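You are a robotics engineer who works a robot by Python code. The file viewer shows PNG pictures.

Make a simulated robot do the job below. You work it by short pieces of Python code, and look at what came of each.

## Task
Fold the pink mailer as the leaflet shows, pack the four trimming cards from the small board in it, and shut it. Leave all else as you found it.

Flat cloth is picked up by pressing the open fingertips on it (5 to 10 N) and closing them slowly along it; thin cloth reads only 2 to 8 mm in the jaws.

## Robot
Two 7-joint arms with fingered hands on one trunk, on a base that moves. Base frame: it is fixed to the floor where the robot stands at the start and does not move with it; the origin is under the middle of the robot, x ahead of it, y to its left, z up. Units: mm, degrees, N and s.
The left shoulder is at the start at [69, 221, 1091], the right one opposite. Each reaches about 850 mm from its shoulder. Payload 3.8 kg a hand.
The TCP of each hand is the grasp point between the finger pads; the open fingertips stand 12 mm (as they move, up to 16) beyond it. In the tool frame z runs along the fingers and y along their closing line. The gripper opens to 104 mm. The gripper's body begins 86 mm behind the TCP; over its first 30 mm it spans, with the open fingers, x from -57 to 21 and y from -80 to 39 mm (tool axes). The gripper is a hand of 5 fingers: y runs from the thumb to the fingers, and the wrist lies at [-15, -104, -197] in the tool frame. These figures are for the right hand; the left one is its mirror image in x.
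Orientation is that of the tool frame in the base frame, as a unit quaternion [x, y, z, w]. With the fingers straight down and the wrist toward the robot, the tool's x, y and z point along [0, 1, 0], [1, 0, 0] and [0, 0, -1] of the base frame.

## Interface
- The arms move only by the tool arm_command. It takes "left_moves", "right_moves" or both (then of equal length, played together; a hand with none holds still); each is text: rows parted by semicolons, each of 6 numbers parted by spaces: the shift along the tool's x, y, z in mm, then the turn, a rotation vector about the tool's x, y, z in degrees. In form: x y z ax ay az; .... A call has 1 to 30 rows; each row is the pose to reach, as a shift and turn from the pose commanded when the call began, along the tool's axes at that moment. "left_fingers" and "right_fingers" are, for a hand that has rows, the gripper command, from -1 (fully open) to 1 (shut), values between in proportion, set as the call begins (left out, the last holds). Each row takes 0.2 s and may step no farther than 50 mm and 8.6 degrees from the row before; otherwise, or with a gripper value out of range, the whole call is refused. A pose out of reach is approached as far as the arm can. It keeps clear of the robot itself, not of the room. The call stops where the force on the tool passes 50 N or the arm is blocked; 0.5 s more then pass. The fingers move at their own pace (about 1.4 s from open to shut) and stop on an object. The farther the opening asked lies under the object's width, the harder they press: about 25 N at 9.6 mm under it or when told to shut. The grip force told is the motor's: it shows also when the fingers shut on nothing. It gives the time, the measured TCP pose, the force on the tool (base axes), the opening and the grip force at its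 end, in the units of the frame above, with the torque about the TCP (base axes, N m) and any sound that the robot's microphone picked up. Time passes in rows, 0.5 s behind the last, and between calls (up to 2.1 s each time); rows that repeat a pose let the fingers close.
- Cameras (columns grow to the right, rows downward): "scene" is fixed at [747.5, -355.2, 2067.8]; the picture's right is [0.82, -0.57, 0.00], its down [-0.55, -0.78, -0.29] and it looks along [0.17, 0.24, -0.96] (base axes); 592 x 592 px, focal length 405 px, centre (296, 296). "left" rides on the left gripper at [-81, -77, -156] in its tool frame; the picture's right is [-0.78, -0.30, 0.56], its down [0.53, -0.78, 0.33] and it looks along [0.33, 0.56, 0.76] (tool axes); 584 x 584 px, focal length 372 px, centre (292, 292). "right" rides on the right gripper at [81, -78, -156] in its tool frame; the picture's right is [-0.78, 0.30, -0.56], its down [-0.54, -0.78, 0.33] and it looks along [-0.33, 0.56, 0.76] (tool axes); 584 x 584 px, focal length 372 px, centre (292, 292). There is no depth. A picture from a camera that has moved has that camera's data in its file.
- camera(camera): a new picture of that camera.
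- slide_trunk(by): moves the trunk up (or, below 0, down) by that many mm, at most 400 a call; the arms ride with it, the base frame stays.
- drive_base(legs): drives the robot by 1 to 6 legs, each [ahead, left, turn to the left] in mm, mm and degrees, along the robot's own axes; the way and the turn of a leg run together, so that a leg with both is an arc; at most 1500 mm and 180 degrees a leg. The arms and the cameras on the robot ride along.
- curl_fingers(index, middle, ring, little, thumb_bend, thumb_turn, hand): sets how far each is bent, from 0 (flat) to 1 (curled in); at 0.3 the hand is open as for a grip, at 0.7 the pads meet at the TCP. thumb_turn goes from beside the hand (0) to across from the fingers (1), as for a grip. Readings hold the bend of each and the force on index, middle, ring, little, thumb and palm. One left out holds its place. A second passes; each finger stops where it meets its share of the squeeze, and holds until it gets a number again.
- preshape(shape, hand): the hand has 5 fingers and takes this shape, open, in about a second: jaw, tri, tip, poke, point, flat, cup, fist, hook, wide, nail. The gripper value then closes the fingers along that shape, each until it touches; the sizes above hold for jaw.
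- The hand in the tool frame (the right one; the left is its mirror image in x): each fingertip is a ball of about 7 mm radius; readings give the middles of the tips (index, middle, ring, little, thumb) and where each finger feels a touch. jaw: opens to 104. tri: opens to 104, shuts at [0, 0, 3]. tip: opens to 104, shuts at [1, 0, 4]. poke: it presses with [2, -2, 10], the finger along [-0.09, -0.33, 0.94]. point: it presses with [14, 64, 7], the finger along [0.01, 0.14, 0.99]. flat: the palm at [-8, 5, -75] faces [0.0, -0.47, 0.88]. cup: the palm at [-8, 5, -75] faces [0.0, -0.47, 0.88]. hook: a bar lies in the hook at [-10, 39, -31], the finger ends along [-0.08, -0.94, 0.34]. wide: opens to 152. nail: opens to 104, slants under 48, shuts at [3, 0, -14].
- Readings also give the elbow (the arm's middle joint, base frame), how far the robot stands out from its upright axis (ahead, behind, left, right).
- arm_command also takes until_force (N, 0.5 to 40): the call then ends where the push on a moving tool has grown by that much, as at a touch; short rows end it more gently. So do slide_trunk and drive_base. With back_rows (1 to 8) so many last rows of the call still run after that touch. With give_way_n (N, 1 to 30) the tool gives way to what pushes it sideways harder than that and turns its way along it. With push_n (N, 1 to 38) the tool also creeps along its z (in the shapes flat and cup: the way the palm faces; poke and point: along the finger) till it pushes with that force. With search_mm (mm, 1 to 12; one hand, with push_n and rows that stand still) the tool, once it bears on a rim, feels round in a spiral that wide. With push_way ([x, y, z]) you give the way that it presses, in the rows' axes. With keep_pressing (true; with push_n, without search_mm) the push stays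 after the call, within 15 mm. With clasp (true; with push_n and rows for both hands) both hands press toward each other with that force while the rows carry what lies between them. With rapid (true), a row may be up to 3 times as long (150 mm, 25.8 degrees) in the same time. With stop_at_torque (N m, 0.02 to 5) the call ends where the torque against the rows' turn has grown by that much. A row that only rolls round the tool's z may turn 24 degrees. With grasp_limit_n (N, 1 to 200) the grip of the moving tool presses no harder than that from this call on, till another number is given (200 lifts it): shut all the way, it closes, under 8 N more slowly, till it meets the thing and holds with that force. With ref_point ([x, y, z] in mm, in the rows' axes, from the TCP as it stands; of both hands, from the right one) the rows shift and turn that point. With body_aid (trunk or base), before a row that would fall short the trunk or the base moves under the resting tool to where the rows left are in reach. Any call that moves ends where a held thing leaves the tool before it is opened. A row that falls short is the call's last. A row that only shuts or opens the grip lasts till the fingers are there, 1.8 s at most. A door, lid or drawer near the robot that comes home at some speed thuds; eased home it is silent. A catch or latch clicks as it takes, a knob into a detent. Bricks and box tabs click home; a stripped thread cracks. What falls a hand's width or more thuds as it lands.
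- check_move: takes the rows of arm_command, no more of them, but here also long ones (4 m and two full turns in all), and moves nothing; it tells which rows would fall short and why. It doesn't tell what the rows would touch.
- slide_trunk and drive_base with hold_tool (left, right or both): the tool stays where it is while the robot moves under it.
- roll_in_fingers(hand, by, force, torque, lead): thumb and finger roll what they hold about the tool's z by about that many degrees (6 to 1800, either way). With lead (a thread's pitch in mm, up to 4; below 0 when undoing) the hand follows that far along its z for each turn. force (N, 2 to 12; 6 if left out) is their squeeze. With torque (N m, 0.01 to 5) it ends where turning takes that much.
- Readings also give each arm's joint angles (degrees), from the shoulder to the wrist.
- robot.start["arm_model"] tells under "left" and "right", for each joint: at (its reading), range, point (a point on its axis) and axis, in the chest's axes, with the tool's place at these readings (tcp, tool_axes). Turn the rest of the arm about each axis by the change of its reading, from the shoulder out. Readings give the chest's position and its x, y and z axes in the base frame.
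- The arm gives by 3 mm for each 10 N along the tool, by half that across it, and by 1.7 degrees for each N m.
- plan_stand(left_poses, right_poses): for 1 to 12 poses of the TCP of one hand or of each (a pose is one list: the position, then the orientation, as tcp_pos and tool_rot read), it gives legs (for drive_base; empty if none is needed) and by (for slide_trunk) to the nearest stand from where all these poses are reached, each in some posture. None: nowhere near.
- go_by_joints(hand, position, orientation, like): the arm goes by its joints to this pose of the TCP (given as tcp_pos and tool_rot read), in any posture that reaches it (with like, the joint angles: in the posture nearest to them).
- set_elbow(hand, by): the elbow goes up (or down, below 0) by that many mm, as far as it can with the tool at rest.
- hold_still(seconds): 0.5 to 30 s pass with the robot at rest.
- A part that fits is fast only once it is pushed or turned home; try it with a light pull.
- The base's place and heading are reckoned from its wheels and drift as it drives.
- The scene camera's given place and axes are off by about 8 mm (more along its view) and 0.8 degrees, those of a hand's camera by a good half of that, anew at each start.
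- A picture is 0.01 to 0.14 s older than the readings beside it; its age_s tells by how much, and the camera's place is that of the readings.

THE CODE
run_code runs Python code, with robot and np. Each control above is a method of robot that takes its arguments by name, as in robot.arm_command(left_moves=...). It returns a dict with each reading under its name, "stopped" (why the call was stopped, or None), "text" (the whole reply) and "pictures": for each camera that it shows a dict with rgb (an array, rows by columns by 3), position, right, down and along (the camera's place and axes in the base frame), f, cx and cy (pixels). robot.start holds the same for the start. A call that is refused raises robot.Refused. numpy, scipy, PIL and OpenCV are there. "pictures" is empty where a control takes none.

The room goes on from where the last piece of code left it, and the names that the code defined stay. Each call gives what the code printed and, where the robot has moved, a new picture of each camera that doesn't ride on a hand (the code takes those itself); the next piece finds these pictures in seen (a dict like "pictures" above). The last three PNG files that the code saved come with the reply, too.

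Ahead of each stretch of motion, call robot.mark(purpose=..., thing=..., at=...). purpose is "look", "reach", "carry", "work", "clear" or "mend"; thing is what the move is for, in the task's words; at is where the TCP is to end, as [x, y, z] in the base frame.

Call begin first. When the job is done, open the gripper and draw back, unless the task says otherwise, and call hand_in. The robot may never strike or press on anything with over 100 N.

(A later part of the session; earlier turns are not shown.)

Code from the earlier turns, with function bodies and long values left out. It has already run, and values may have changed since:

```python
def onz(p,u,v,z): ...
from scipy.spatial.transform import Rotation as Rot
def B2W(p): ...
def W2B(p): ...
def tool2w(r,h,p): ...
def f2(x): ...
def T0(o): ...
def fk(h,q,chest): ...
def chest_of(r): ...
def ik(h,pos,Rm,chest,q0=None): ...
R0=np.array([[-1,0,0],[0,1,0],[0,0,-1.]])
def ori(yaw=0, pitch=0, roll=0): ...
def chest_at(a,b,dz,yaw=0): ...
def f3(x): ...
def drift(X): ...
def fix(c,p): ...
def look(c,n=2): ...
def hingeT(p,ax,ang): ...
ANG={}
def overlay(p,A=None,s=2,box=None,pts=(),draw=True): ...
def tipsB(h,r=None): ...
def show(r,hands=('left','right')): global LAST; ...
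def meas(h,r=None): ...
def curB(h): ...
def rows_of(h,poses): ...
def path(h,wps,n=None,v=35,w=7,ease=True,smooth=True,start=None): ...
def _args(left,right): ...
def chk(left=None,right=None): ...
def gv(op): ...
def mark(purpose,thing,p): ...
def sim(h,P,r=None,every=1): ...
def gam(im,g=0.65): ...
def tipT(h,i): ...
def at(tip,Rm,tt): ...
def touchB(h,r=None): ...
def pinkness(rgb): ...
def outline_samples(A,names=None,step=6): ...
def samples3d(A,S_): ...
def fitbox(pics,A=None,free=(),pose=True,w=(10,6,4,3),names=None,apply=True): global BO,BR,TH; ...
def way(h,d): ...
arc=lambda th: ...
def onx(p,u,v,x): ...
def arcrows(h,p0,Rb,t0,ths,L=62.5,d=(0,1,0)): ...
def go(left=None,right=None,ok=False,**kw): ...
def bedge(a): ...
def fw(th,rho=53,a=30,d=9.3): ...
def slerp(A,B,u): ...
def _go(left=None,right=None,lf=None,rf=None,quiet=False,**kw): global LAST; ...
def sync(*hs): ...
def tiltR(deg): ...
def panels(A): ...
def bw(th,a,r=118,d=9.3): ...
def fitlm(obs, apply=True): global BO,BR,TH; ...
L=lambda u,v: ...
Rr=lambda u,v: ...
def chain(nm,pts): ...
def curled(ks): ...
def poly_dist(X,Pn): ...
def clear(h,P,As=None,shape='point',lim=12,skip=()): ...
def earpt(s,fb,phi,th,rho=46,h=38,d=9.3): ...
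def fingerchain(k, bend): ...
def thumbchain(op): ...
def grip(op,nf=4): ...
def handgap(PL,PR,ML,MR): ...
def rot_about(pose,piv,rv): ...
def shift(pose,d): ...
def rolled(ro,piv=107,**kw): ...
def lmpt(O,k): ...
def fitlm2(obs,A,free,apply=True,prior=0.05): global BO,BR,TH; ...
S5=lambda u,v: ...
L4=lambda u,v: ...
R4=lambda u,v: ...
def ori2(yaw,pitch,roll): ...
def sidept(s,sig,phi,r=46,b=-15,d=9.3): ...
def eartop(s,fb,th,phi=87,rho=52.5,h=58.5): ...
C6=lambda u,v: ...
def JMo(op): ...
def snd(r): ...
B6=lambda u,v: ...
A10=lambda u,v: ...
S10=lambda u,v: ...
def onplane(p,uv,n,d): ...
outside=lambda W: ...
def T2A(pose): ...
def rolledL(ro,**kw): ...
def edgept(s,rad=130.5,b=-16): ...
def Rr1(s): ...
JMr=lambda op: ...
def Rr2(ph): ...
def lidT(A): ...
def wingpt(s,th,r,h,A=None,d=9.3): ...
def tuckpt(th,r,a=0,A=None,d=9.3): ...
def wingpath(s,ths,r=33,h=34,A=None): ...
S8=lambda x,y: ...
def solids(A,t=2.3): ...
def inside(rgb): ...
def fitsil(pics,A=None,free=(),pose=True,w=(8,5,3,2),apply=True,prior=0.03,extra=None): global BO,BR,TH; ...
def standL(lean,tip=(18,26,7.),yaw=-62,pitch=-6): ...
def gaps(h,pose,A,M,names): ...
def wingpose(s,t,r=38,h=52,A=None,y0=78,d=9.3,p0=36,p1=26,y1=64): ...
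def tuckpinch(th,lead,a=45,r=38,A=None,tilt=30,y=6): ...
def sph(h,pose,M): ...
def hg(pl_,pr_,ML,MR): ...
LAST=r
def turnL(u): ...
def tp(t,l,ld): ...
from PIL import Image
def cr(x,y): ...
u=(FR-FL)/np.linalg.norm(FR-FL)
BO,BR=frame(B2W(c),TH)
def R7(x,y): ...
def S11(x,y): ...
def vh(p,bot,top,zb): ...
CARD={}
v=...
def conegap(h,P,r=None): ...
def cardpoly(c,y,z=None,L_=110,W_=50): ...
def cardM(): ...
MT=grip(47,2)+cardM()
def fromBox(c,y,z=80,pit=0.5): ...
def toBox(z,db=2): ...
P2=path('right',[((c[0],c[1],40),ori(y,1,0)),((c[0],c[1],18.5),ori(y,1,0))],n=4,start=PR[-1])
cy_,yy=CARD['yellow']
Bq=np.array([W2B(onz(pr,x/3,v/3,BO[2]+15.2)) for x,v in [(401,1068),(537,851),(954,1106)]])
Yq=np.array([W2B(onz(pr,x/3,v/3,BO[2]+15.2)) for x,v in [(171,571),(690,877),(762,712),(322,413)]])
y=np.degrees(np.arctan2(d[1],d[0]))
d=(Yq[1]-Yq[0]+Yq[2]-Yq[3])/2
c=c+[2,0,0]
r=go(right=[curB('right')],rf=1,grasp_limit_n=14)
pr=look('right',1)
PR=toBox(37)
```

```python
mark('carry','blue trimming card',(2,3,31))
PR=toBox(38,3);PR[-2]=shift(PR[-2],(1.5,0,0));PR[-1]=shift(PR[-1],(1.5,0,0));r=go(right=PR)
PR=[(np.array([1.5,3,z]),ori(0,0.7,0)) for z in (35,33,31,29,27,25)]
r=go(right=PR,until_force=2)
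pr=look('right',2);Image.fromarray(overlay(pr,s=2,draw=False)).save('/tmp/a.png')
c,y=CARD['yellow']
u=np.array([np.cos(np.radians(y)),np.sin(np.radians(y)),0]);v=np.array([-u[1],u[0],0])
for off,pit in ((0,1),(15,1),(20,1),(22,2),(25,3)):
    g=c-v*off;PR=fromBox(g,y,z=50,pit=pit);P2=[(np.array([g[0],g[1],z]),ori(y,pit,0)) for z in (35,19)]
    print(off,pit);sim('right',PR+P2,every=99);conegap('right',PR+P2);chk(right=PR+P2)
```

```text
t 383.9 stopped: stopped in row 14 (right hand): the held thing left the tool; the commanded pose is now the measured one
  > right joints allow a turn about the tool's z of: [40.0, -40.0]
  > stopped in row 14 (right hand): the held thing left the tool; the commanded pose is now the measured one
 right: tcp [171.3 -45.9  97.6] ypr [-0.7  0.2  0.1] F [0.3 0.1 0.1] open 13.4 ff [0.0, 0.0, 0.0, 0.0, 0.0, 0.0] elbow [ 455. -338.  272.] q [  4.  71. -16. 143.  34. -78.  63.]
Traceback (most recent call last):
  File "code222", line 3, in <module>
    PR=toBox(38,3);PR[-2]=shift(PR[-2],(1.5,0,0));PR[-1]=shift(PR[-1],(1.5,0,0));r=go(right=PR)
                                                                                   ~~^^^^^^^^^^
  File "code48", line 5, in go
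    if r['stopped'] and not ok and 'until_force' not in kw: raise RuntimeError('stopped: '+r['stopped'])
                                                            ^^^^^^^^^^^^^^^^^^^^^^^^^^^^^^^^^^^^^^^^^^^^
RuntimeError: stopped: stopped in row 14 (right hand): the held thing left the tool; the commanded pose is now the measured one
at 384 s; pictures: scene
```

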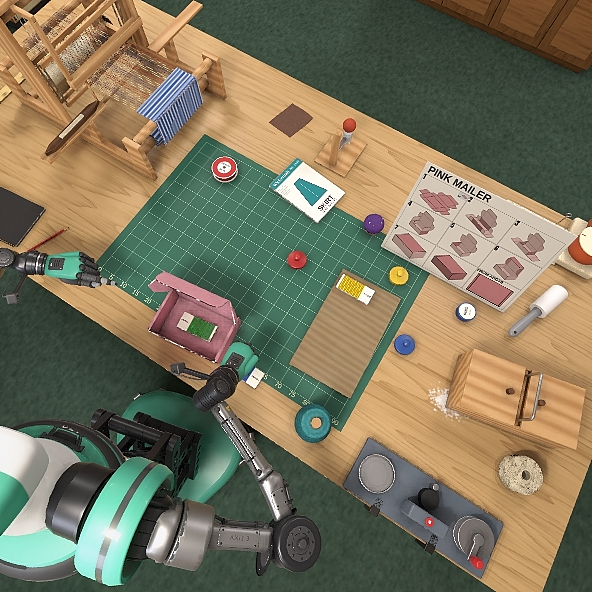

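```python
print(LAST['text'])
pr=look('right',2);ps=look('scene',3);pl=look('left',1)
Image.fromarray(np.hstack([overlay(pr,s=1.6,draw=False),overlay(ps,s=5.84,box=(140,270,300,430))[:934]])).save('/tmp/a.png')
Image.fromarray(overlay(pl,s=2.5)).save('/tmp/b.png')
```

```text
time_s: 383.9
left_tcp_pos: [542.3, 268.9, 981.0]
left_tool_rot: [0.864, 0.417, 0.122, 0.253]
left_wrist_force: [-0.3, 0.6, -0.6]
left_wrist_torque: [0.01, -0.02, 0.01]
left_opening: 0.0
left_gripper_force: 0.1
left_shape: point
left_bend: [0.29, 1.0, 1.0, 1.0, 0.99, 0.87]
left_finger forces: [0.0, 0.0, 0.1, 0.0, 0.0, 0.0]
left_fingertips: [[-13.3, 61.8, 0.2], [9.9, -7.0, -56.8], [25.2, -9.9, -62.2], [36.7, -10.5, -67.2], [-18.3, 31.1, -27.0]]
left_joint angles: [16.8, 54.7, -17.5, 95.8, 121.2, -62.8, -75.2]
left_elbow: [102.3, 261.8, 1086.9]
right_tcp_pos: [735.8, -139.0, 980.0]
right_tool_rot: [0.505, 0.863, 0.002, 0.0]
right_wrist_force: [0.2, -0.2, 0.1]
right_wrist_torque: [0.02, 0.03, 0.01]
right_opening: 13.4
right_gripper_force: 0.1
right_shape: tri
right_bend: [0.64, 0.65, 0.96, 0.96, 0.65, 1.0]
right_finger forces: [0.0, 0.0, 0.0, 0.0, 0.0, 0.0]
right_fingertips: [[9.2, 15.1, 3.8], [-9.6, 14.4, 4.0], [-25.3, -7.0, -56.1], [-35.8, -7.7, -61.6], [-0.2, -15.5, 3.3]]
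right_joint angles: [4.0, 71.0, -16.2, 142.9, 34.2, -78.4, 62.6]
right_elbow: [625.4, -531.0, 1153.9]
right joints allow a turn about the tool's z of: [40.0, -40.0]
trunk travel left (down, up): [-325.0, 131.0]
robot x, y, heading: [290.7, -161.2, 36.0]
stands out: [507.0, 393.0, 527.0, 572.0]
chest position: [278.5, -171.6, 1254.5]
chest axes: [[0.8091, 0.586, -0.0455], [-0.5865, 0.8099, 0.0013], [0.0376, 0.0256, 0.999]]
stopped in row 14 (right hand): the held thing left the tool; the commanded pose is now the measured one
at 384 s; pictures: a.png, b.png
```

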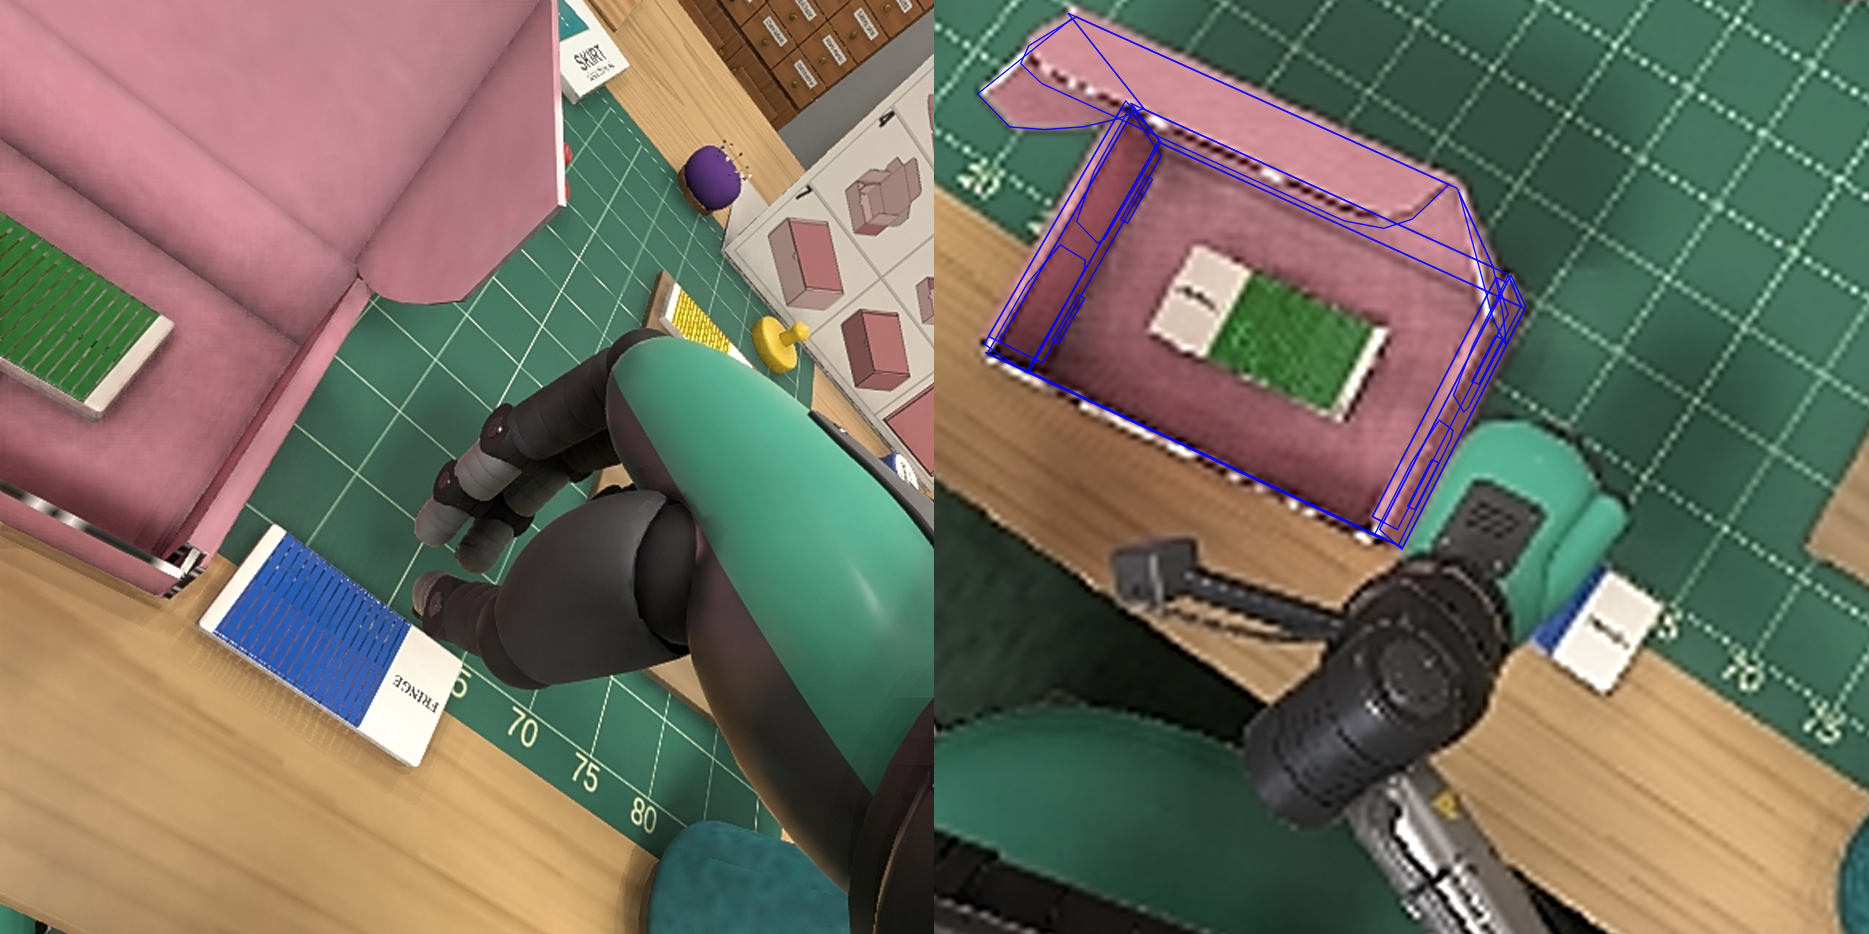

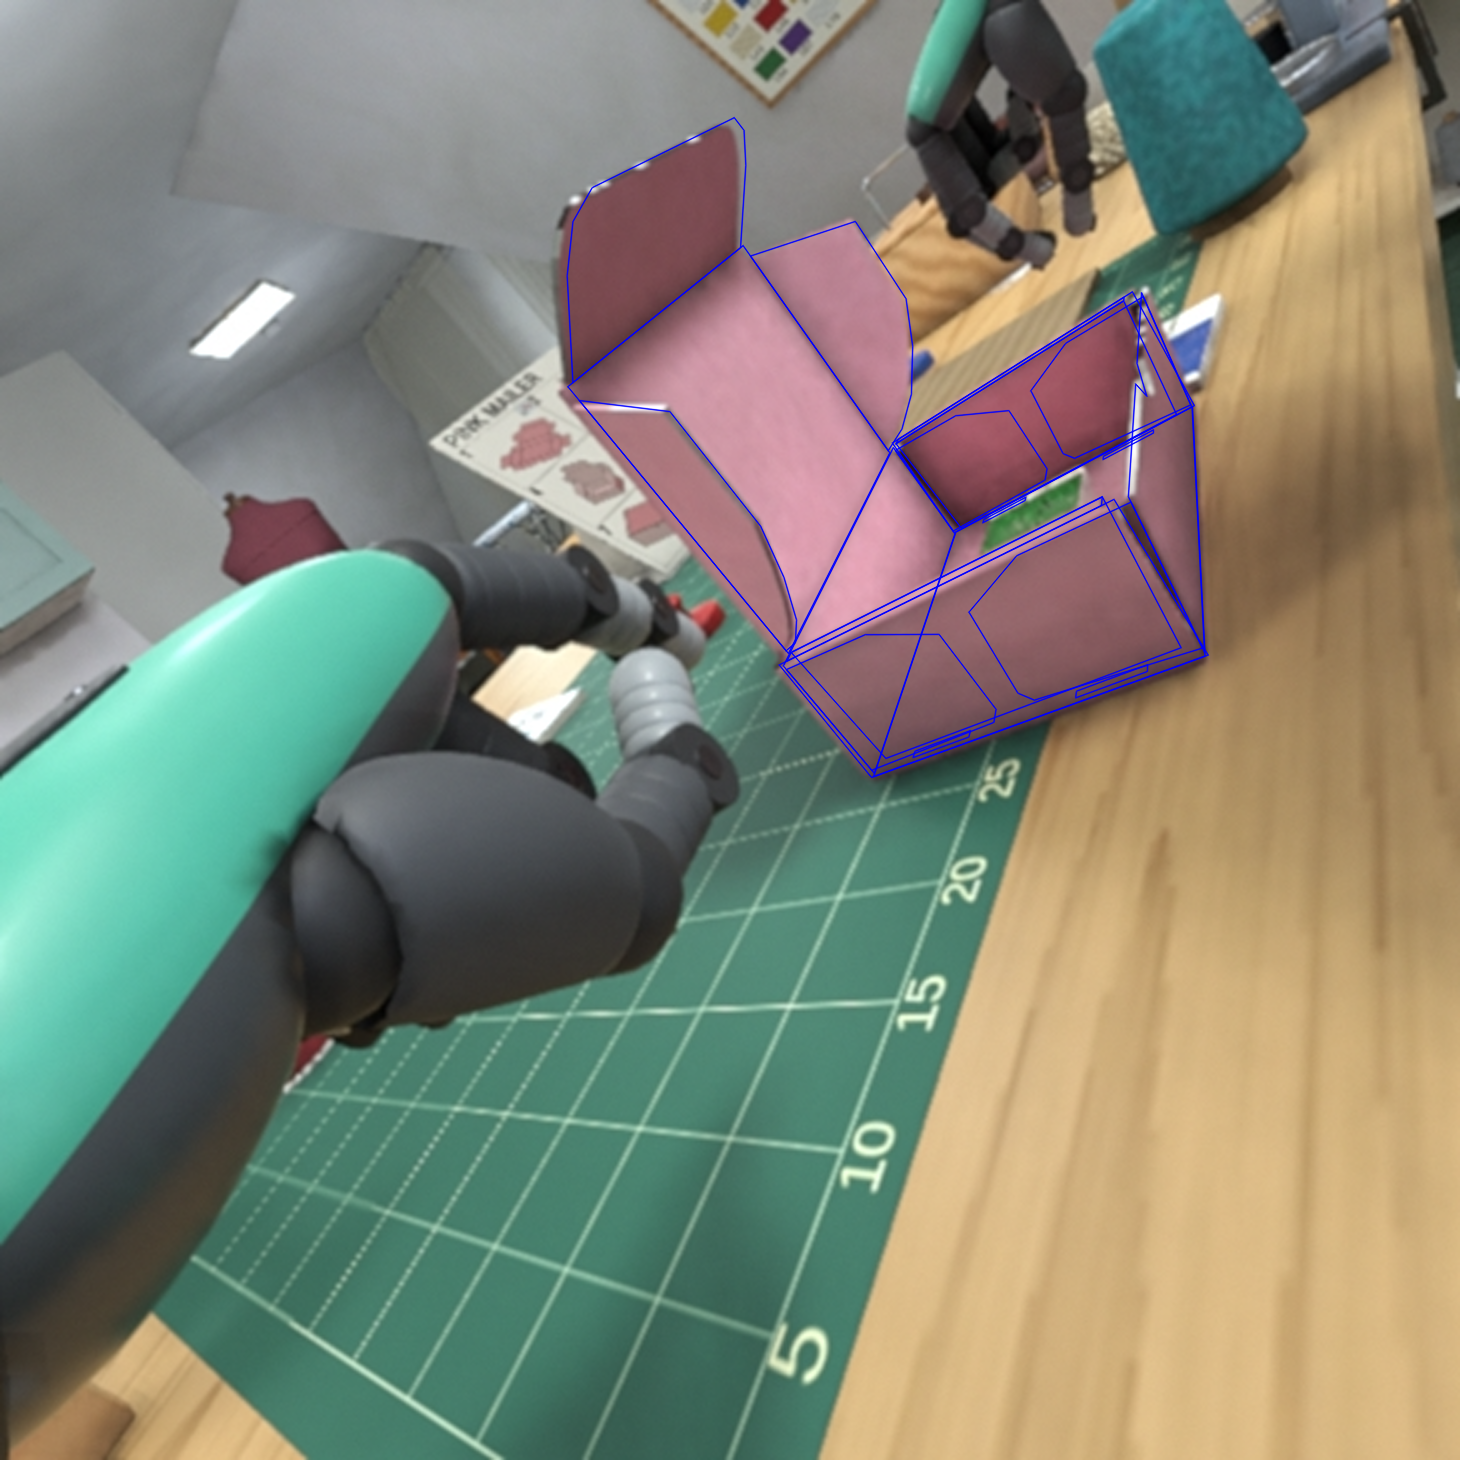

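```python
Bq=np.array([W2B(onz(pr,x/1.6,v/1.6,BO[2]+6.4)) for x,v in [(199,626),(416,768),(463,659),(276,524)]]);print(Bq.round(1))
Sq=np.array([W2B(onz(ps,140+(x-934)/5.84,270+v/5.84,BO[2]+6.4)) for x,v in [(1606,693),(1663,607)]]);print(Sq.round(1))
c=Bq.mean(0);d=(Bq[1]-Bq[0]+Bq[2]-Bq[3])/2;y=np.degrees(np.arctan2(d[1],d[0]));print(c,y,np.linalg.norm(d))
PR=path('right',[((c[0],c[1],60),ori(y,0.8,0)),((c[0],c[1],17),ori(y,0.8,0))],v=22,w=4);sim('right',PR);conegap('right',PR);clear('right',PR,ANG,grip(66,2),lim=25);chk(right=PR)
```

```text
[[123.6 -75.1   6.4]
 [230.1 -90.    6.4]
 [236.8 -39.4   6.4]
 [130.3 -25.8   6.4]]
[[231.3 -89.2   6.4]
 [238.5 -40.6   6.4]]
[180.21 -57.56   6.4 ] -7.59494616314579 107.40531684678923
1 [176. -52.  84.] 0.0 [  0.  72. -16. 143.  31. -78.  66.] elbow [ 457. -343.  271.] d 254
2 [180. -57.  68.] 0.0 [ -2.  71. -18. 143.  26. -78.  70.] elbow [ 456. -348.  265.] d 255
3 [180. -58.  49.] 0.0 [ -3.  69. -20. 142.  21. -77.  71.] elbow [ 452. -352.  254.] d 262
4 [180. -58.  32.] 0.0 [ -4.  68. -22. 140.  18. -76.  71.] elbow [ 449. -356.  246.] d 271
5 [180. -58.  17.] 0.0 [ -5.  66. -24. 138.  16. -74.  71.] elbow [ 447. -358.  240.] d 279
cone gap [162, 151, 147, 145, 143]
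1 [176. -52.  84.] low f1T 71 []
2 [180. -57.  68.] low f1T 55 []
3 [180. -58.  49.] low f0T 36 []
4 [180. -58.  32.] low f0T 19 []
5 [180. -58.  17.] low f0T 4 []
check: every row is in reach
right fingertips at the last pose, as now bent (base frame): [[736.0, -139.0, 894.0], [742.0, -155.0, 895.0], [733.0, -177.0, 954.0], [736.0, -187.0, 961.0], [722.0, -154.0, 896.0]]
at 384 s; pictures: scene
```

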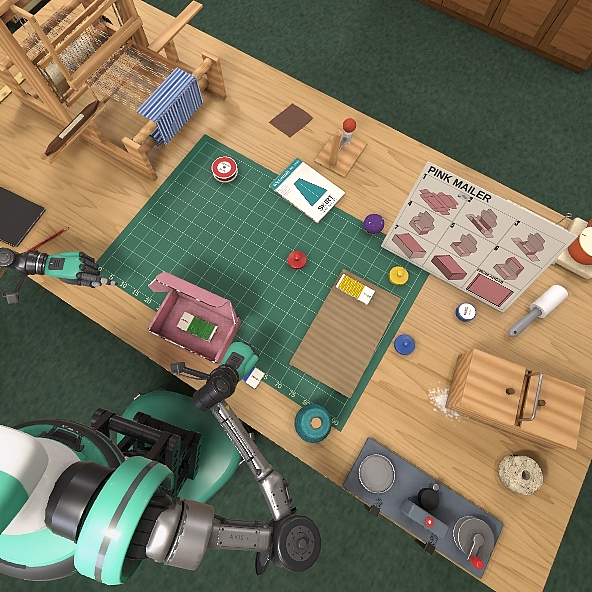

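```python
c=c+[0.8,0,0]
mark('mend','blue trimming card',(c[0],c[1],10))
PR=path('right',[((c[0],c[1],62),ori(y,0.8,0)),((c[0],c[1],17),ori(y,0.8,0))],n=6)
r=go(right=PR,rf=gv(65))
pr=look('right',1);Image.fromarray(overlay(pr,s=2,draw=False,pts=cardpoly(c,y))).save('/tmp/a.png')
assert abs(r['right_wrist_force'][2])<3
r=go(right=[(np.array([c[0],c[1],z]),ori(y,0.8,0)) for z in (14,12,10,8,6,4,2)],until_force=3)
print(curB('right')[0])
```

```text
t 386.0 stopped: None
  > right joints allow a turn about the tool's z of: [40.0, -50.0]
 right: tcp [181.1 -58.3  17.1] ypr [-7.6  0.7 -0.4] F [-0.1  0.5  0.4] open 66.7 ff [0.0, 0.0, 0.1, 0.0, 0.0, 0.1] elbow [ 444. -359.  240.] q [ -5.  66. -24. 138.  16. -74.  71.]
t 387.4 stopped: stopped in row 5 (right hand): the force on the tool changed by as much as was asked; the commanded pose now lies on the row's line, as far along as the tool got
  > right joints allow a turn about the tool's z of: [50.0, -50.0]
  > stopped in row 5 (right hand): the force on the tool changed by as much as was asked; the commanded pose now lies on the row's line, as far along as the tool got
  > right_touch: [-, -, -, -, [3.7, -45.0, 11.8]]
 right: tcp [180.7 -55.6  10.3] ypr [-7.6  0.7 -0.2] F [-0.9  0.5  0.9] open 66.8 ff [0.0, 0.0, 0.1, 0.1, 0.9, 0.0] elbow [ 441. -358.  236.] q [ -5.  66. -24. 137.  15. -74.  71.]
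[180.74 -55.64  10.3 ]
at 387 s; pictures: scene, a.png
```

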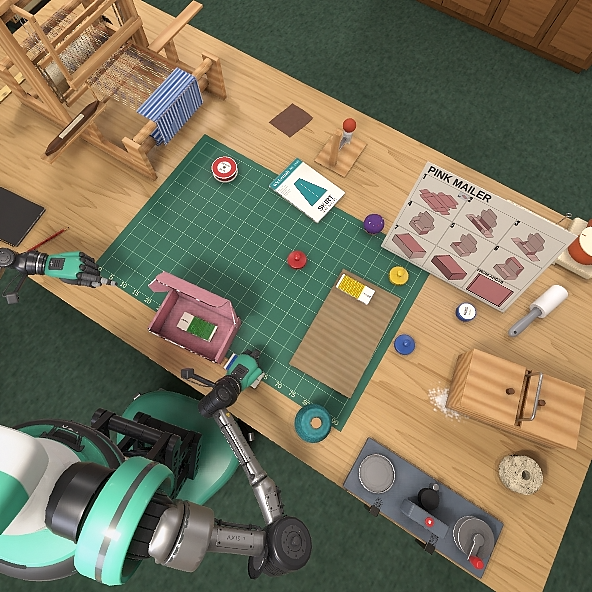

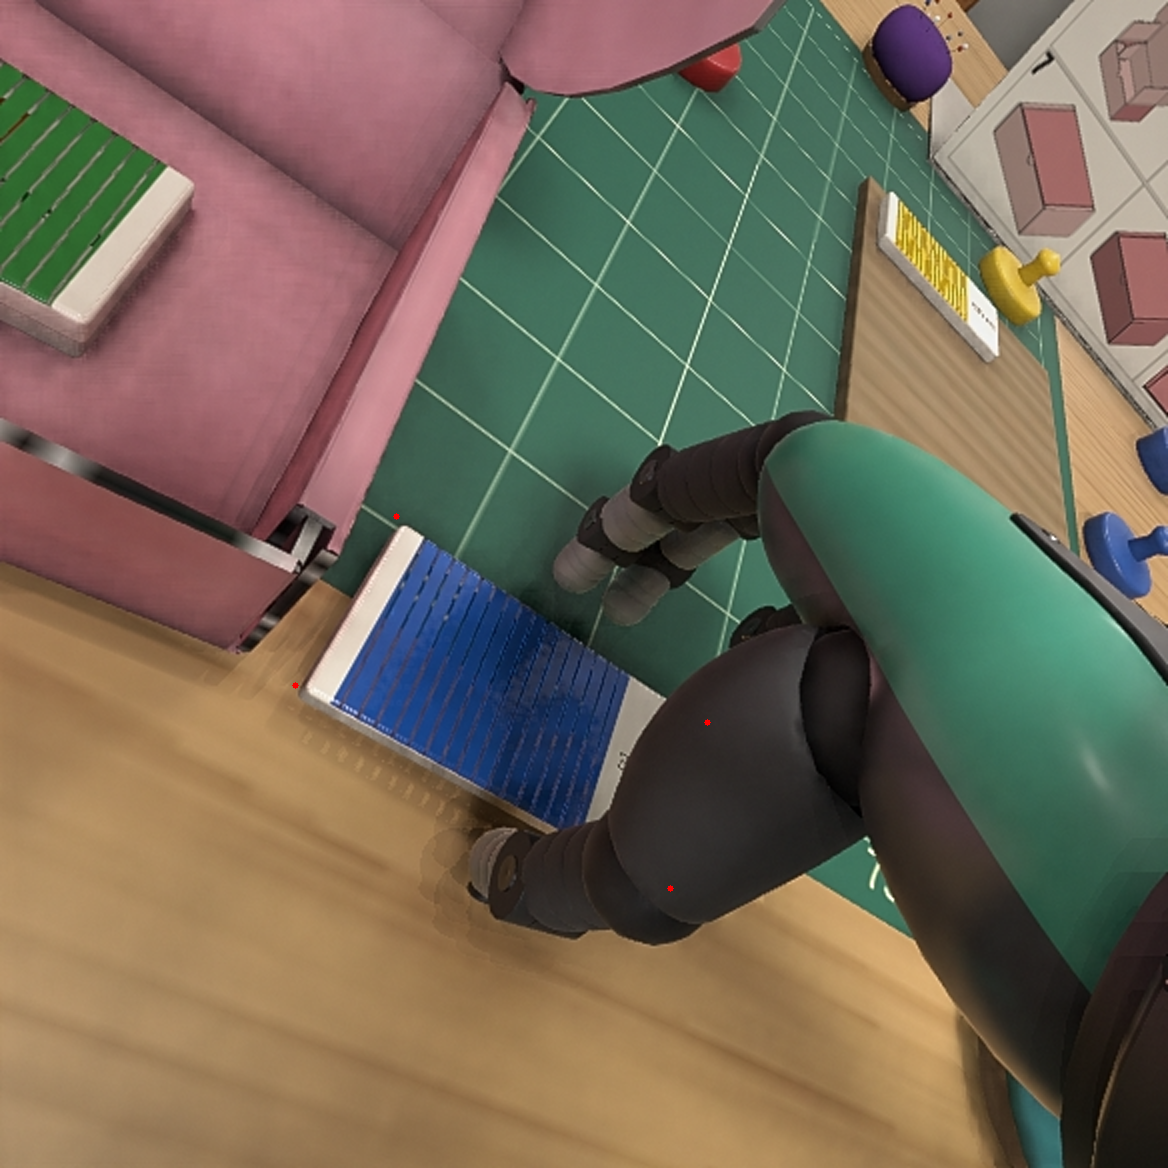

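```python
p0=curB('right')
r=go(right=[(p0[0]+[0,-1.2,-1.6],ori(y,0.3,0))]*4,rf=1,grasp_limit_n=12)
print(r['right_fingertips'])
pr=look('right',2);Image.fromarray(overlay(pr,s=2,draw=False)).save('/tmp/a.png')
```

```text
t 388.7 stopped: None
  > right joints allow a turn about the tool's z of: [50.0, -50.0]
  > left_mean force: [-0.07, -0.08, -0.18]
  > right_mean force: [-0.09, -0.14, 3.35]
  > right_touch: [[10.6, 23.1, 7.9], [-12.0, 23.9, 10.1], -, -, [0.9, -34.0, 6.6]]
 right: tcp [180.2 -56.6   9.6] ypr [-7.5  0.5  0.2] F [0.  0.7 2.8] open 45.1 ff [2.1, 1.4, 0.0, 0.1, 2.5, 0.0] elbow [ 447. -357.  239.] q [ -5.  66. -24. 137.  15. -73.  71.]
[[8.8, 27.0, 5.2], [-8.4, 26.6, 4.1], [-24.1, -7.5, -54.9], [-35.8, -7.7, -61.6], [0.0, -36.5, 3.5]]
at 389 s; pictures: scene, a.png
```

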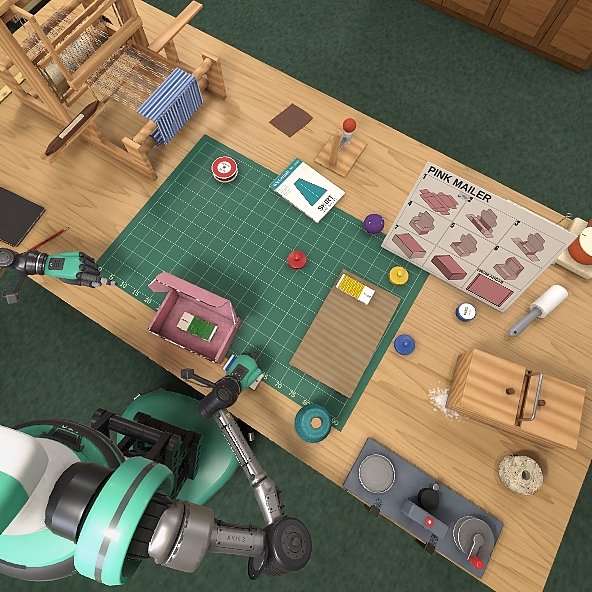

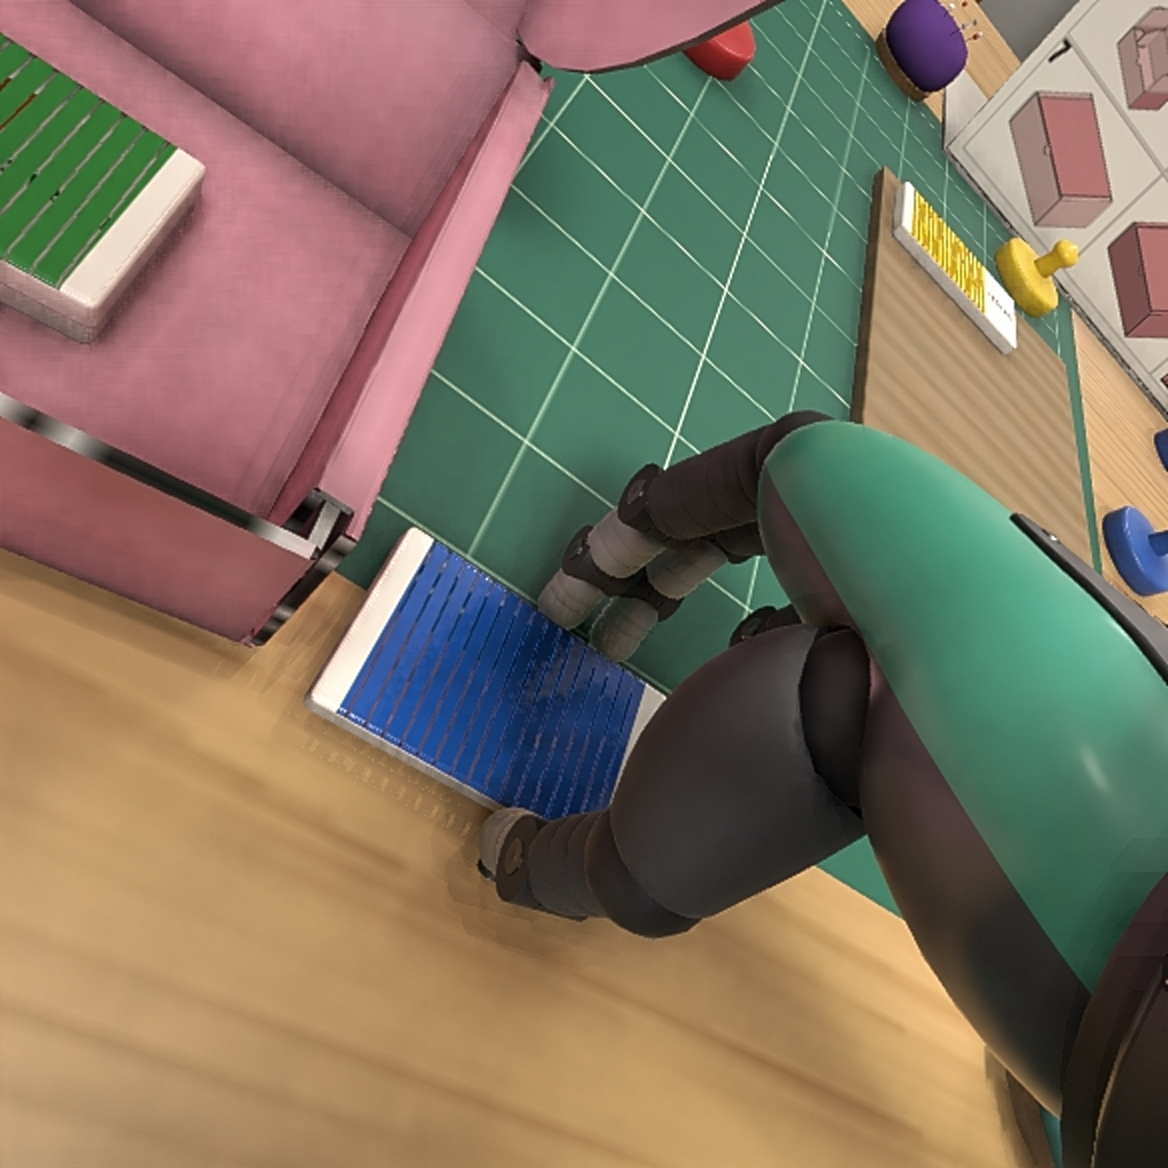

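```python
p0=curB('right')
mark('carry','blue trimming card',(0,4,31))
r=go(right=[p0,p0,shift(p0,(0,0,5)),shift(p0,(0,1,13)),shift(p0,(0,3,24))])
print(r['right_fingertips'],r['right_gripper_force'])
pr2=look('right',2)
Image.fromarray(np.hstack([overlay(pr,s=4,draw=False,box=(130,230,370,490)),overlay(pr2,s=4,draw=False,box=(130,230,370,490))])).save('/tmp/a.png')
```

```text
t 390.1 stopped: None
  > right joints allow a turn about the tool's z of: [40.0, -50.0]
  > right_touch: [[9.7, 22.1, 3.6], [-8.0, 22.1, 3.2], -, -, [0.5, -28.3, 2.3]]
 right: tcp [181.1 -53.6  31.8] ypr [-7.6  0.4  0.3] F [-0.4 -0.6 -1.4] open 43.4 ff [5.8, 6.2, 0.1, 0.1, 12.1, 0.0] elbow [ 447. -356.  248.] q [ -4.  68. -21. 139.  20. -76.  70.]
[[8.4, 26.9, 4.8], [-7.9, 25.0, 3.8], [-25.1, -5.3, -65.3], [-36.8, -6.3, -69.8], [0.4, -32.4, 2.9]] 11.8
at 390 s; pictures: scene, a.png
```

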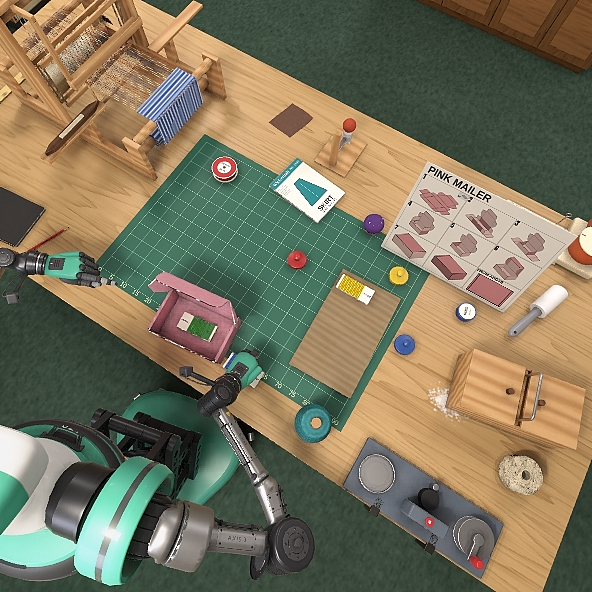

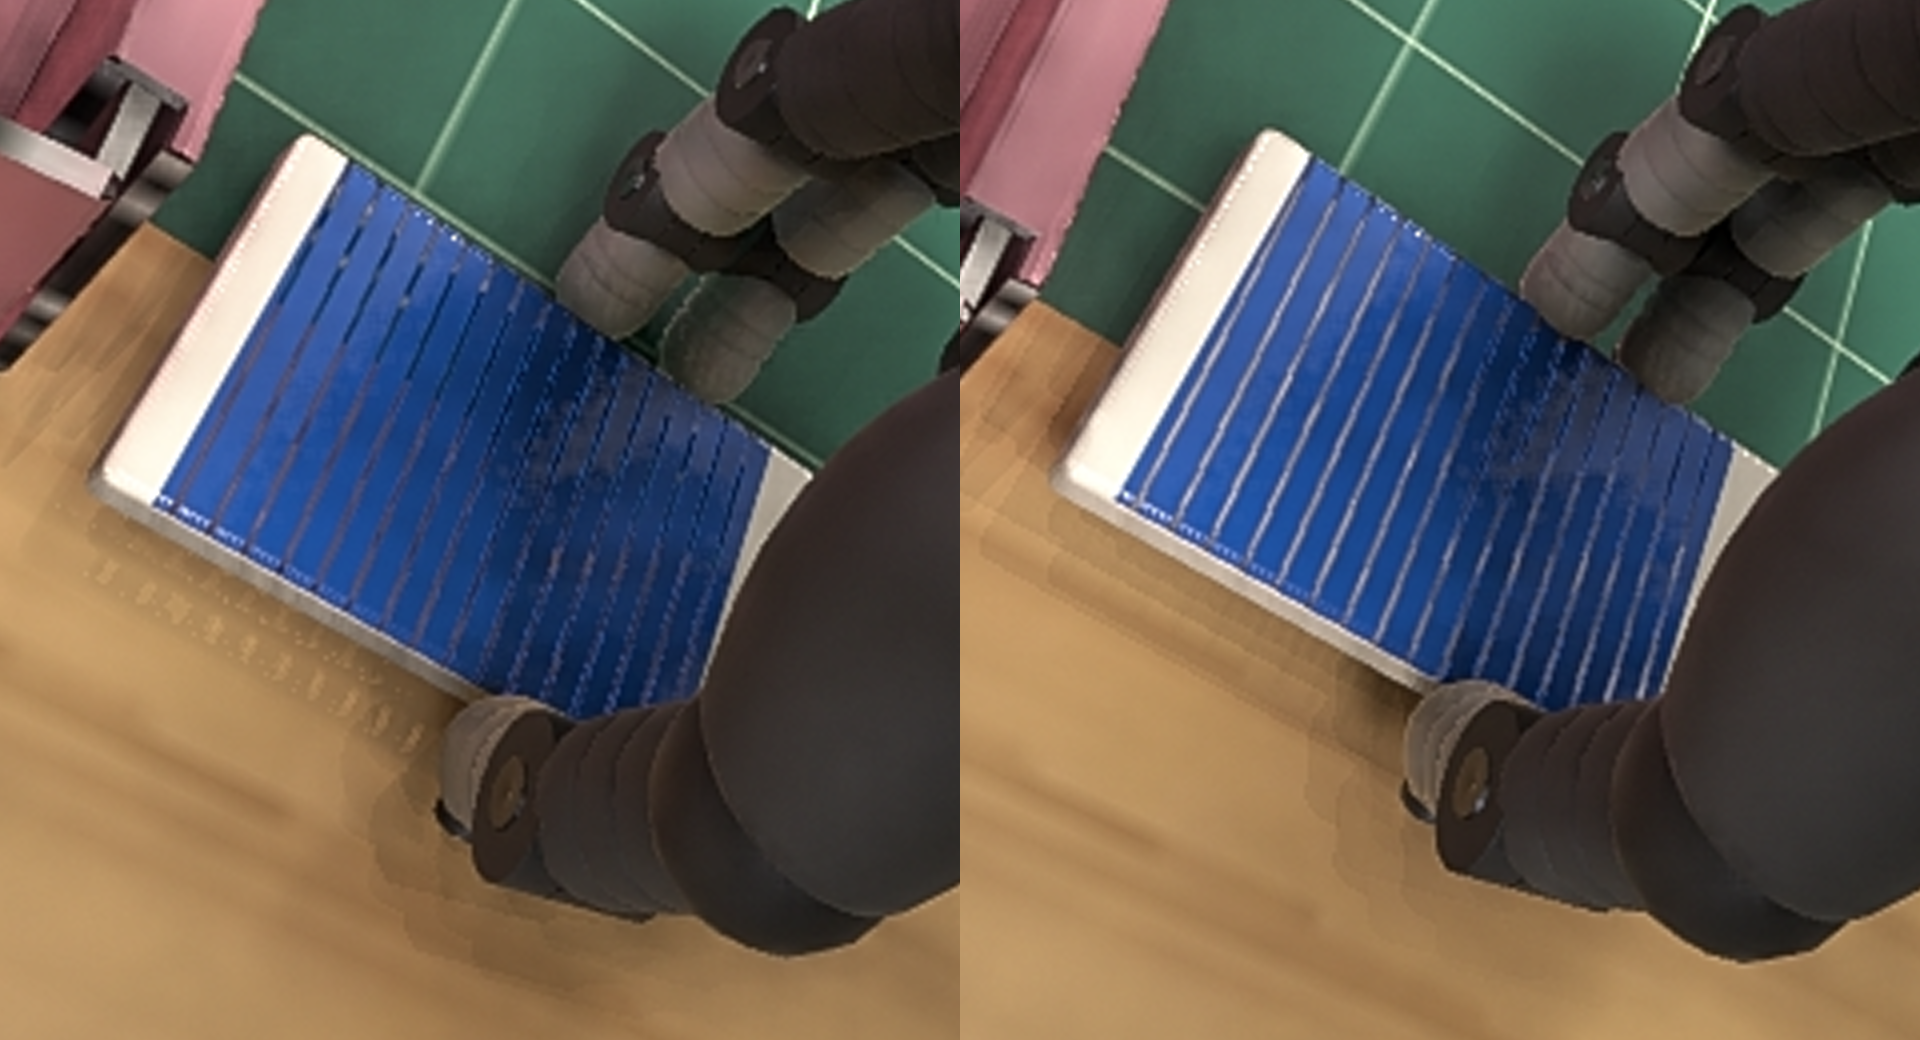

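```python
wp=[((180,-44,72),ori(-4,0,0)),((165,-42,93),ori(-2,0,0)),((60,-40,94),ori(0,0,0)),((8,-8,88),ori(0,0,0)),((0.5,4,58),ori(0,0.5,0)),((0.5,4,37),ori(0,0.5,0))]
PR=path('right',wp,v=32,w=7);clear('right',PR,ANG,MT,lim=16);t=chk(right=PR);assert 'every row' in t
r=go(right=PR)
r=go(right=[(np.array([0.5,4,z]),ori(0,0.5,0)) for z in (34,32,30,28,26,24)],until_force=2)
pr=look('right',2);Image.fromarray(overlay(pr,s=2,draw=False)).save('/tmp/a.png')
c,y=CARD['yellow']
u=np.array([np.cos(np.radians(y)),np.sin(np.radians(y)),0]);v=np.array([-u[1],u[0],0])
for off,pit in ((0,1),(15,1),(20,1),(24,1)):
    g=c-v*off;PR=fromBox(g,y,z=50,pit=pit);P2=[(np.array([g[0],g[1],z]),ori(y,pit,0)) for z in (35,18)]
    print(off,pit);sim('right',PR+P2,every=99);conegap('right',PR+P2);chk(right=PR+P2)
```

```text
1 [181. -47.  55.] low f0T 40 ['sR:card 16']
2 [179. -44.  76.] low f0T 61 ['sR:card 15', 'tR:card 15']
3 [162. -42.  93.] low f0T 78 ['sR:card 16', 'tR:card 16']
4 [137. -41.  94.] low f0T 79 ['wR:f0 15', 'sR:card 16', 'tR:card 16', 'iR:card 16']
5 [105. -41.  94.] low f0T 79 ['sR:f0T 15', 'tR:f0T 14', 'iR:f0T 14']
6 [ 72. -40.  94.] low f0T 79 ['tR:card 16']
7 [ 43. -35.  94.] low f0T 79 []
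8 [ 17. -17.  91.] low f0T 76 []
9 [ 5. -4. 83.] low f0T 68 []
10 [ 1.  4. 59.] low f0T 44 ['lid:f0 11']
11 [ 0.  4. 37.] low f0T 23 ['back:f0 12', 'lid:f0 11']
check: every row is in reach
right fingertips at the last pose, as now bent (base frame): [[711.0, 55.0, 915.0], [719.0, 41.0, 915.0], [699.0, 10.0, 984.0], [705.0, -1.0, 989.0], [664.0, 18.0, 916.0]]
t 392.7 stopped: None
  > right joints allow a turn about the tool's z of: [50.0, -240.0]
  > right_touch: [[8.9, 22.5, 3.8], [-8.3, 21.8, 4.4], -, -, [-0.5, -28.1, 2.6]]
 right: tcp [ 2.   3.  36.4] ypr [-0.1  0.5 -0.1] F [-1.1  0.4 -0.3] open 43.3 ff [5.9, 6.1, 0.0, 0.0, 12.0, 0.0] elbow [ 301. -243.  147.] q [ 30.  31. -51. 120.   9. -92.  61.]
t 394.2 stopped: stopped in row 5 (right hand): the force on the tool changed by as much as was asked; the commanded pose now lies on the row's line, as far along as the tool got
  > right joints allow a turn about the tool's z of: [60.0, -240.0]
  > stopped in row 5 (right hand): the force on the tool changed by as much as was asked; the commanded pose now lies on the row's line, as far along as the tool got
  > right_touch: [[9.1, 22.1, 4.4], [-7.9, 22.6, 4.0], -, -, [0.3, -27.7, 3.6]]
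 right: tcp [-1.1  3.8 29.7] ypr [-0.1  0.5 -0.1] F [-0.3  0.9  1.4] open 43.3 ff [6.1, 6.4, 0.0, 0.0, 12.1, 0.0] elbow [ 299. -245.  148.] q [ 30.  31. -51. 119.   8. -91.  61.]
0 1
1 [-1.  4. 30.] 0.0 [ 30.  30. -51. 119.   8. -91.  61.] elbow [ 298. -245.  144.] d 368
21 [381. 302.  18.] 13.0 [ 71.  25. -16.  11.  33. -40. -14.] elbow [ 275. -126.  295.] d 623
cone gap [90, 88, 84, 80, 81, 94, 124, 157, 159, 147, 127, 102, 84, 73, 63, 58, 60, 77, 139, 132, 125]
check: right hand would fall short: row 19, 20, 21 (row 19: the arm is stretched; short by 5.0 mm and 0.0 degrees; the last pose is in reach with the trunk moved by -50.0 mm; with body_aid the robot looks for a place from which the rows are in reach)
right fingertips at the last pose, as now bent (base frame): [[1162.0, -128.0, 898.0], [1169.0, -143.0, 898.0], [1146.0, -172.0, 966.0], [1151.0, -183.0, 972.0], [1112.0, -160.0, 897.0]]
15 1
1 [-1.  4. 30.] 0.0 [ 30.  30. -51. 119.   8. -91.  61.] elbow [ 298. -245.  144.] d 368
21 [379. 287.  18.] 2.0 [ 71.  27. -25.  11.  42. -42. -14.] elbow [ 277. -126.  296.] d 623
cone gap [90, 88, 84, 80, 81, 93, 121, 155, 161, 147, 131, 107, 88, 76, 65, 58, 56, 64, 94, 114, 124]
check: every row is in reach
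right fingertips at the last pose, as now bent (base frame): [[1148.0, -134.0, 898.0], [1155.0, -149.0, 898.0], [1132.0, -178.0, 966.0], [1137.0, -189.0, 972.0], [1098.0, -166.0, 897.0]]
20 1
1 [-1.  4. 30.] 0.0 [ 30.  30. -51. 119.   8. -91.  61.] elbow [ 298. -245.  144.] d 368
21 [378. 282.  18.] 0.0 [ 66.  29. -26.  20.  42. -45. -10.] elbow [ 290. -137.  277.] d 621
cone gap [90, 88, 84, 80, 81, 93, 120, 154, 162, 148, 132, 108, 89, 77, 66, 58, 55, 61, 85, 96, 103]
check: every row is in reach
right fingertips at the last pose, as now bent (base frame): [[1144.0, -136.0, 898.0], [1150.0, -151.0, 898.0], [1128.0, -180.0, 966.0], [1132.0, -191.0, 972.0], [1093.0, -168.0, 897.0]]
24 1
1 [-1.  4. 30.] 0.0 [ 30.  30. -51. 119.   8. -91.  61.] elbow [ 298. -245.  144.] d 368
21 [378. 278.  18.] 0.0 [ 63.  31. -26.  27.  42. -47.  -7.] elbow [ 300. -146.  264.] d 617
cone gap [90, 88, 84, 80, 81, 92, 119, 153, 162, 148, 134, 110, 90, 78, 67, 59, 55, 59, 79, 86, 90]
check: every row is in reach
right fingertips at the last pose, as now bent (base frame): [[1140.0, -137.0, 898.0], [1147.0, -153.0, 898.0], [1124.0, -182.0, 966.0], [1129.0, -193.0, 972.0], [1090.0, -169.0, 897.0]]
at 394 s; pictures: scene, a.png
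```

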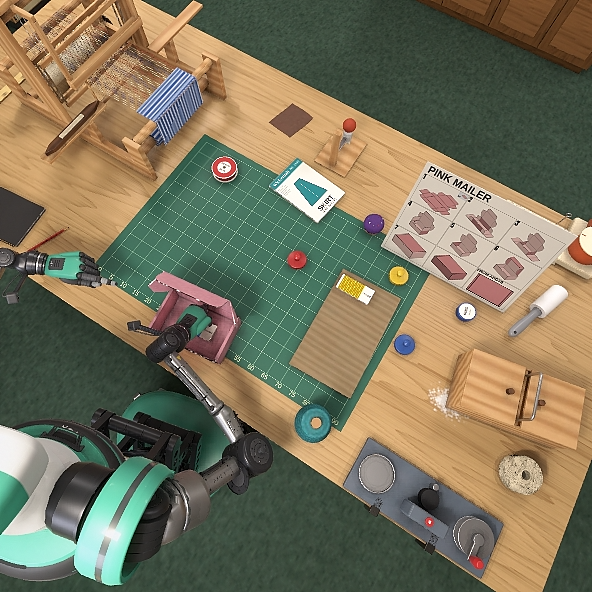

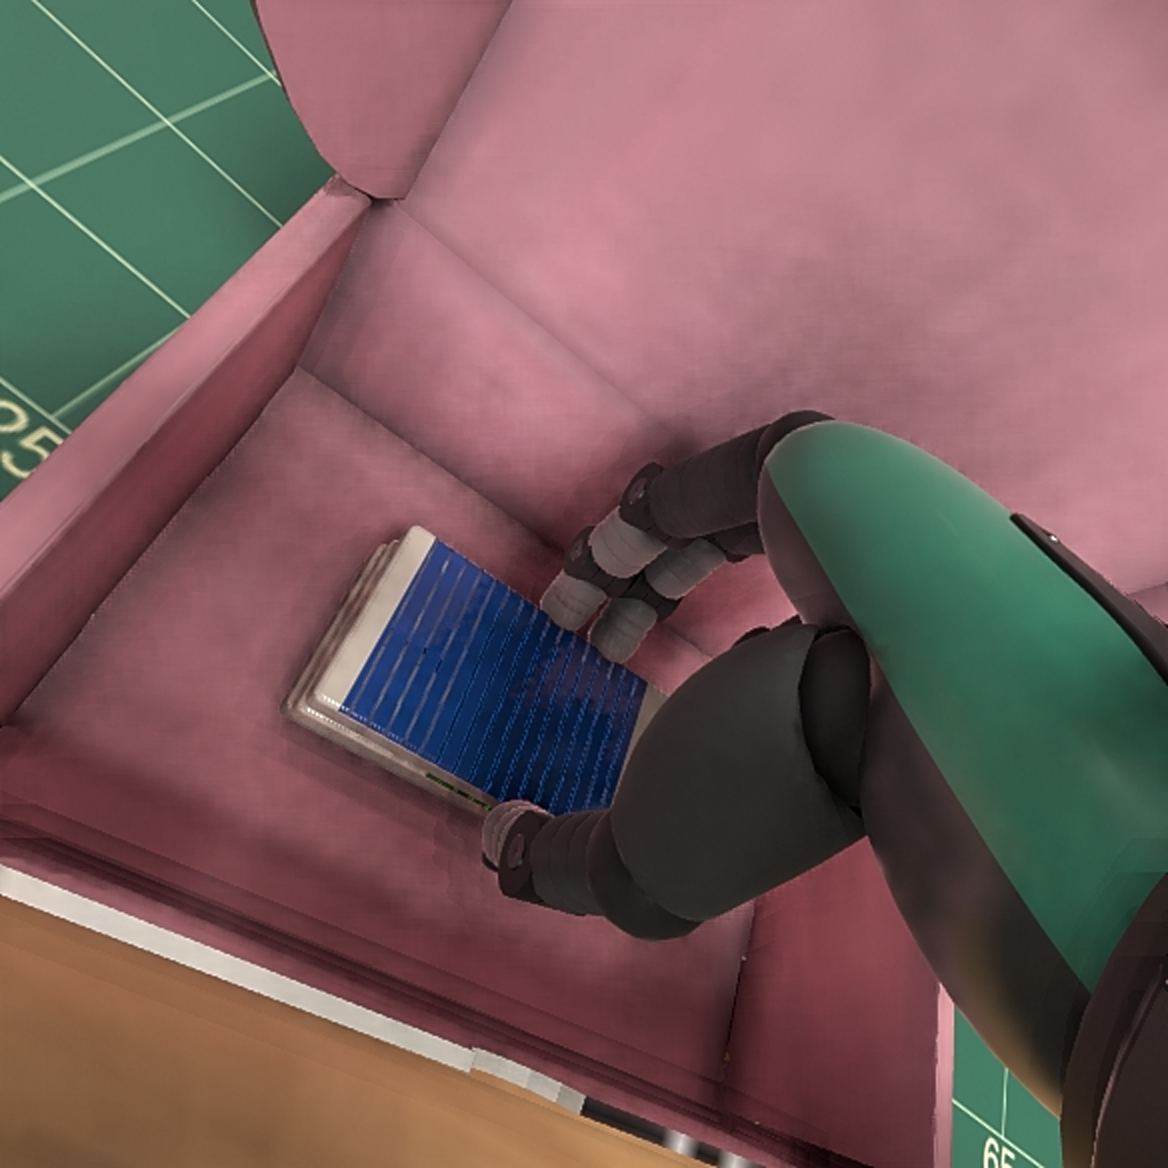

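```python
g=c-v*21
mark('reach','yellow trimming card',(g[0],g[1],18))
PR=fromBox(g,y,z=58,pit=1)
r=go(right=PR,rf=gv(64))
pr=look('right',2)
Image.fromarray(overlay(pr,s=3,draw=False,pts=cardpoly(c,y))).save('/tmp/a.png')
PR=path('right',[((g[0],g[1],40),ori(y,0.8,0)),((g[0],g[1],24),ori(y,0.8,0))],n=4);sim('right',PR);conegap('right',PR);chk(right=PR+[(np.array([g[0],g[1],14]),ori(y,0.8,0))])
```

```text
t 399.5 stopped: None
  > right joints allow a turn about the tool's z of: [50.0, -10.0]
 right: tcp [374.2 276.9  59.9] ypr [-6.2  1.2 -0. ] F [ 0.4 -0.3 -0.1] open 64.4 ff [0.0, 0.0, 0.0, 0.0, 0.0, 0.0] elbow [ 321. -158.  259.] q [ 61.  36. -29.  38.  43. -54.  -0.]
1 [377. 279.  51.] 0.0 [ 63.  34. -29.  33.  43. -52.  -3.] elbow [ 311. -151.  268.] d 611
2 [378. 281.  41.] 0.0 [ 65.  32. -29.  29.  44. -50.  -5.] elbow [ 304. -146.  272.] d 616
3 [378. 281.  32.] 0.0 [ 65.  31. -29.  26.  44. -48.  -7.] elbow [ 300. -143.  273.] d 618
4 [378. 281.  24.] 0.0 [ 66.  30. -29.  23.  44. -47.  -8.] elbow [ 295. -140.  275.] d 620
cone gap [90, 95, 97, 101]
check: every row is in reach
right fingertips at the last pose, as now bent (base frame): [[1155.0, -131.0, 894.0], [1162.0, -147.0, 894.0], [1125.0, -181.0, 953.0], [1129.0, -193.0, 959.0], [1086.0, -171.0, 893.0]]
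at 400 s; pictures: scene, a.png
```

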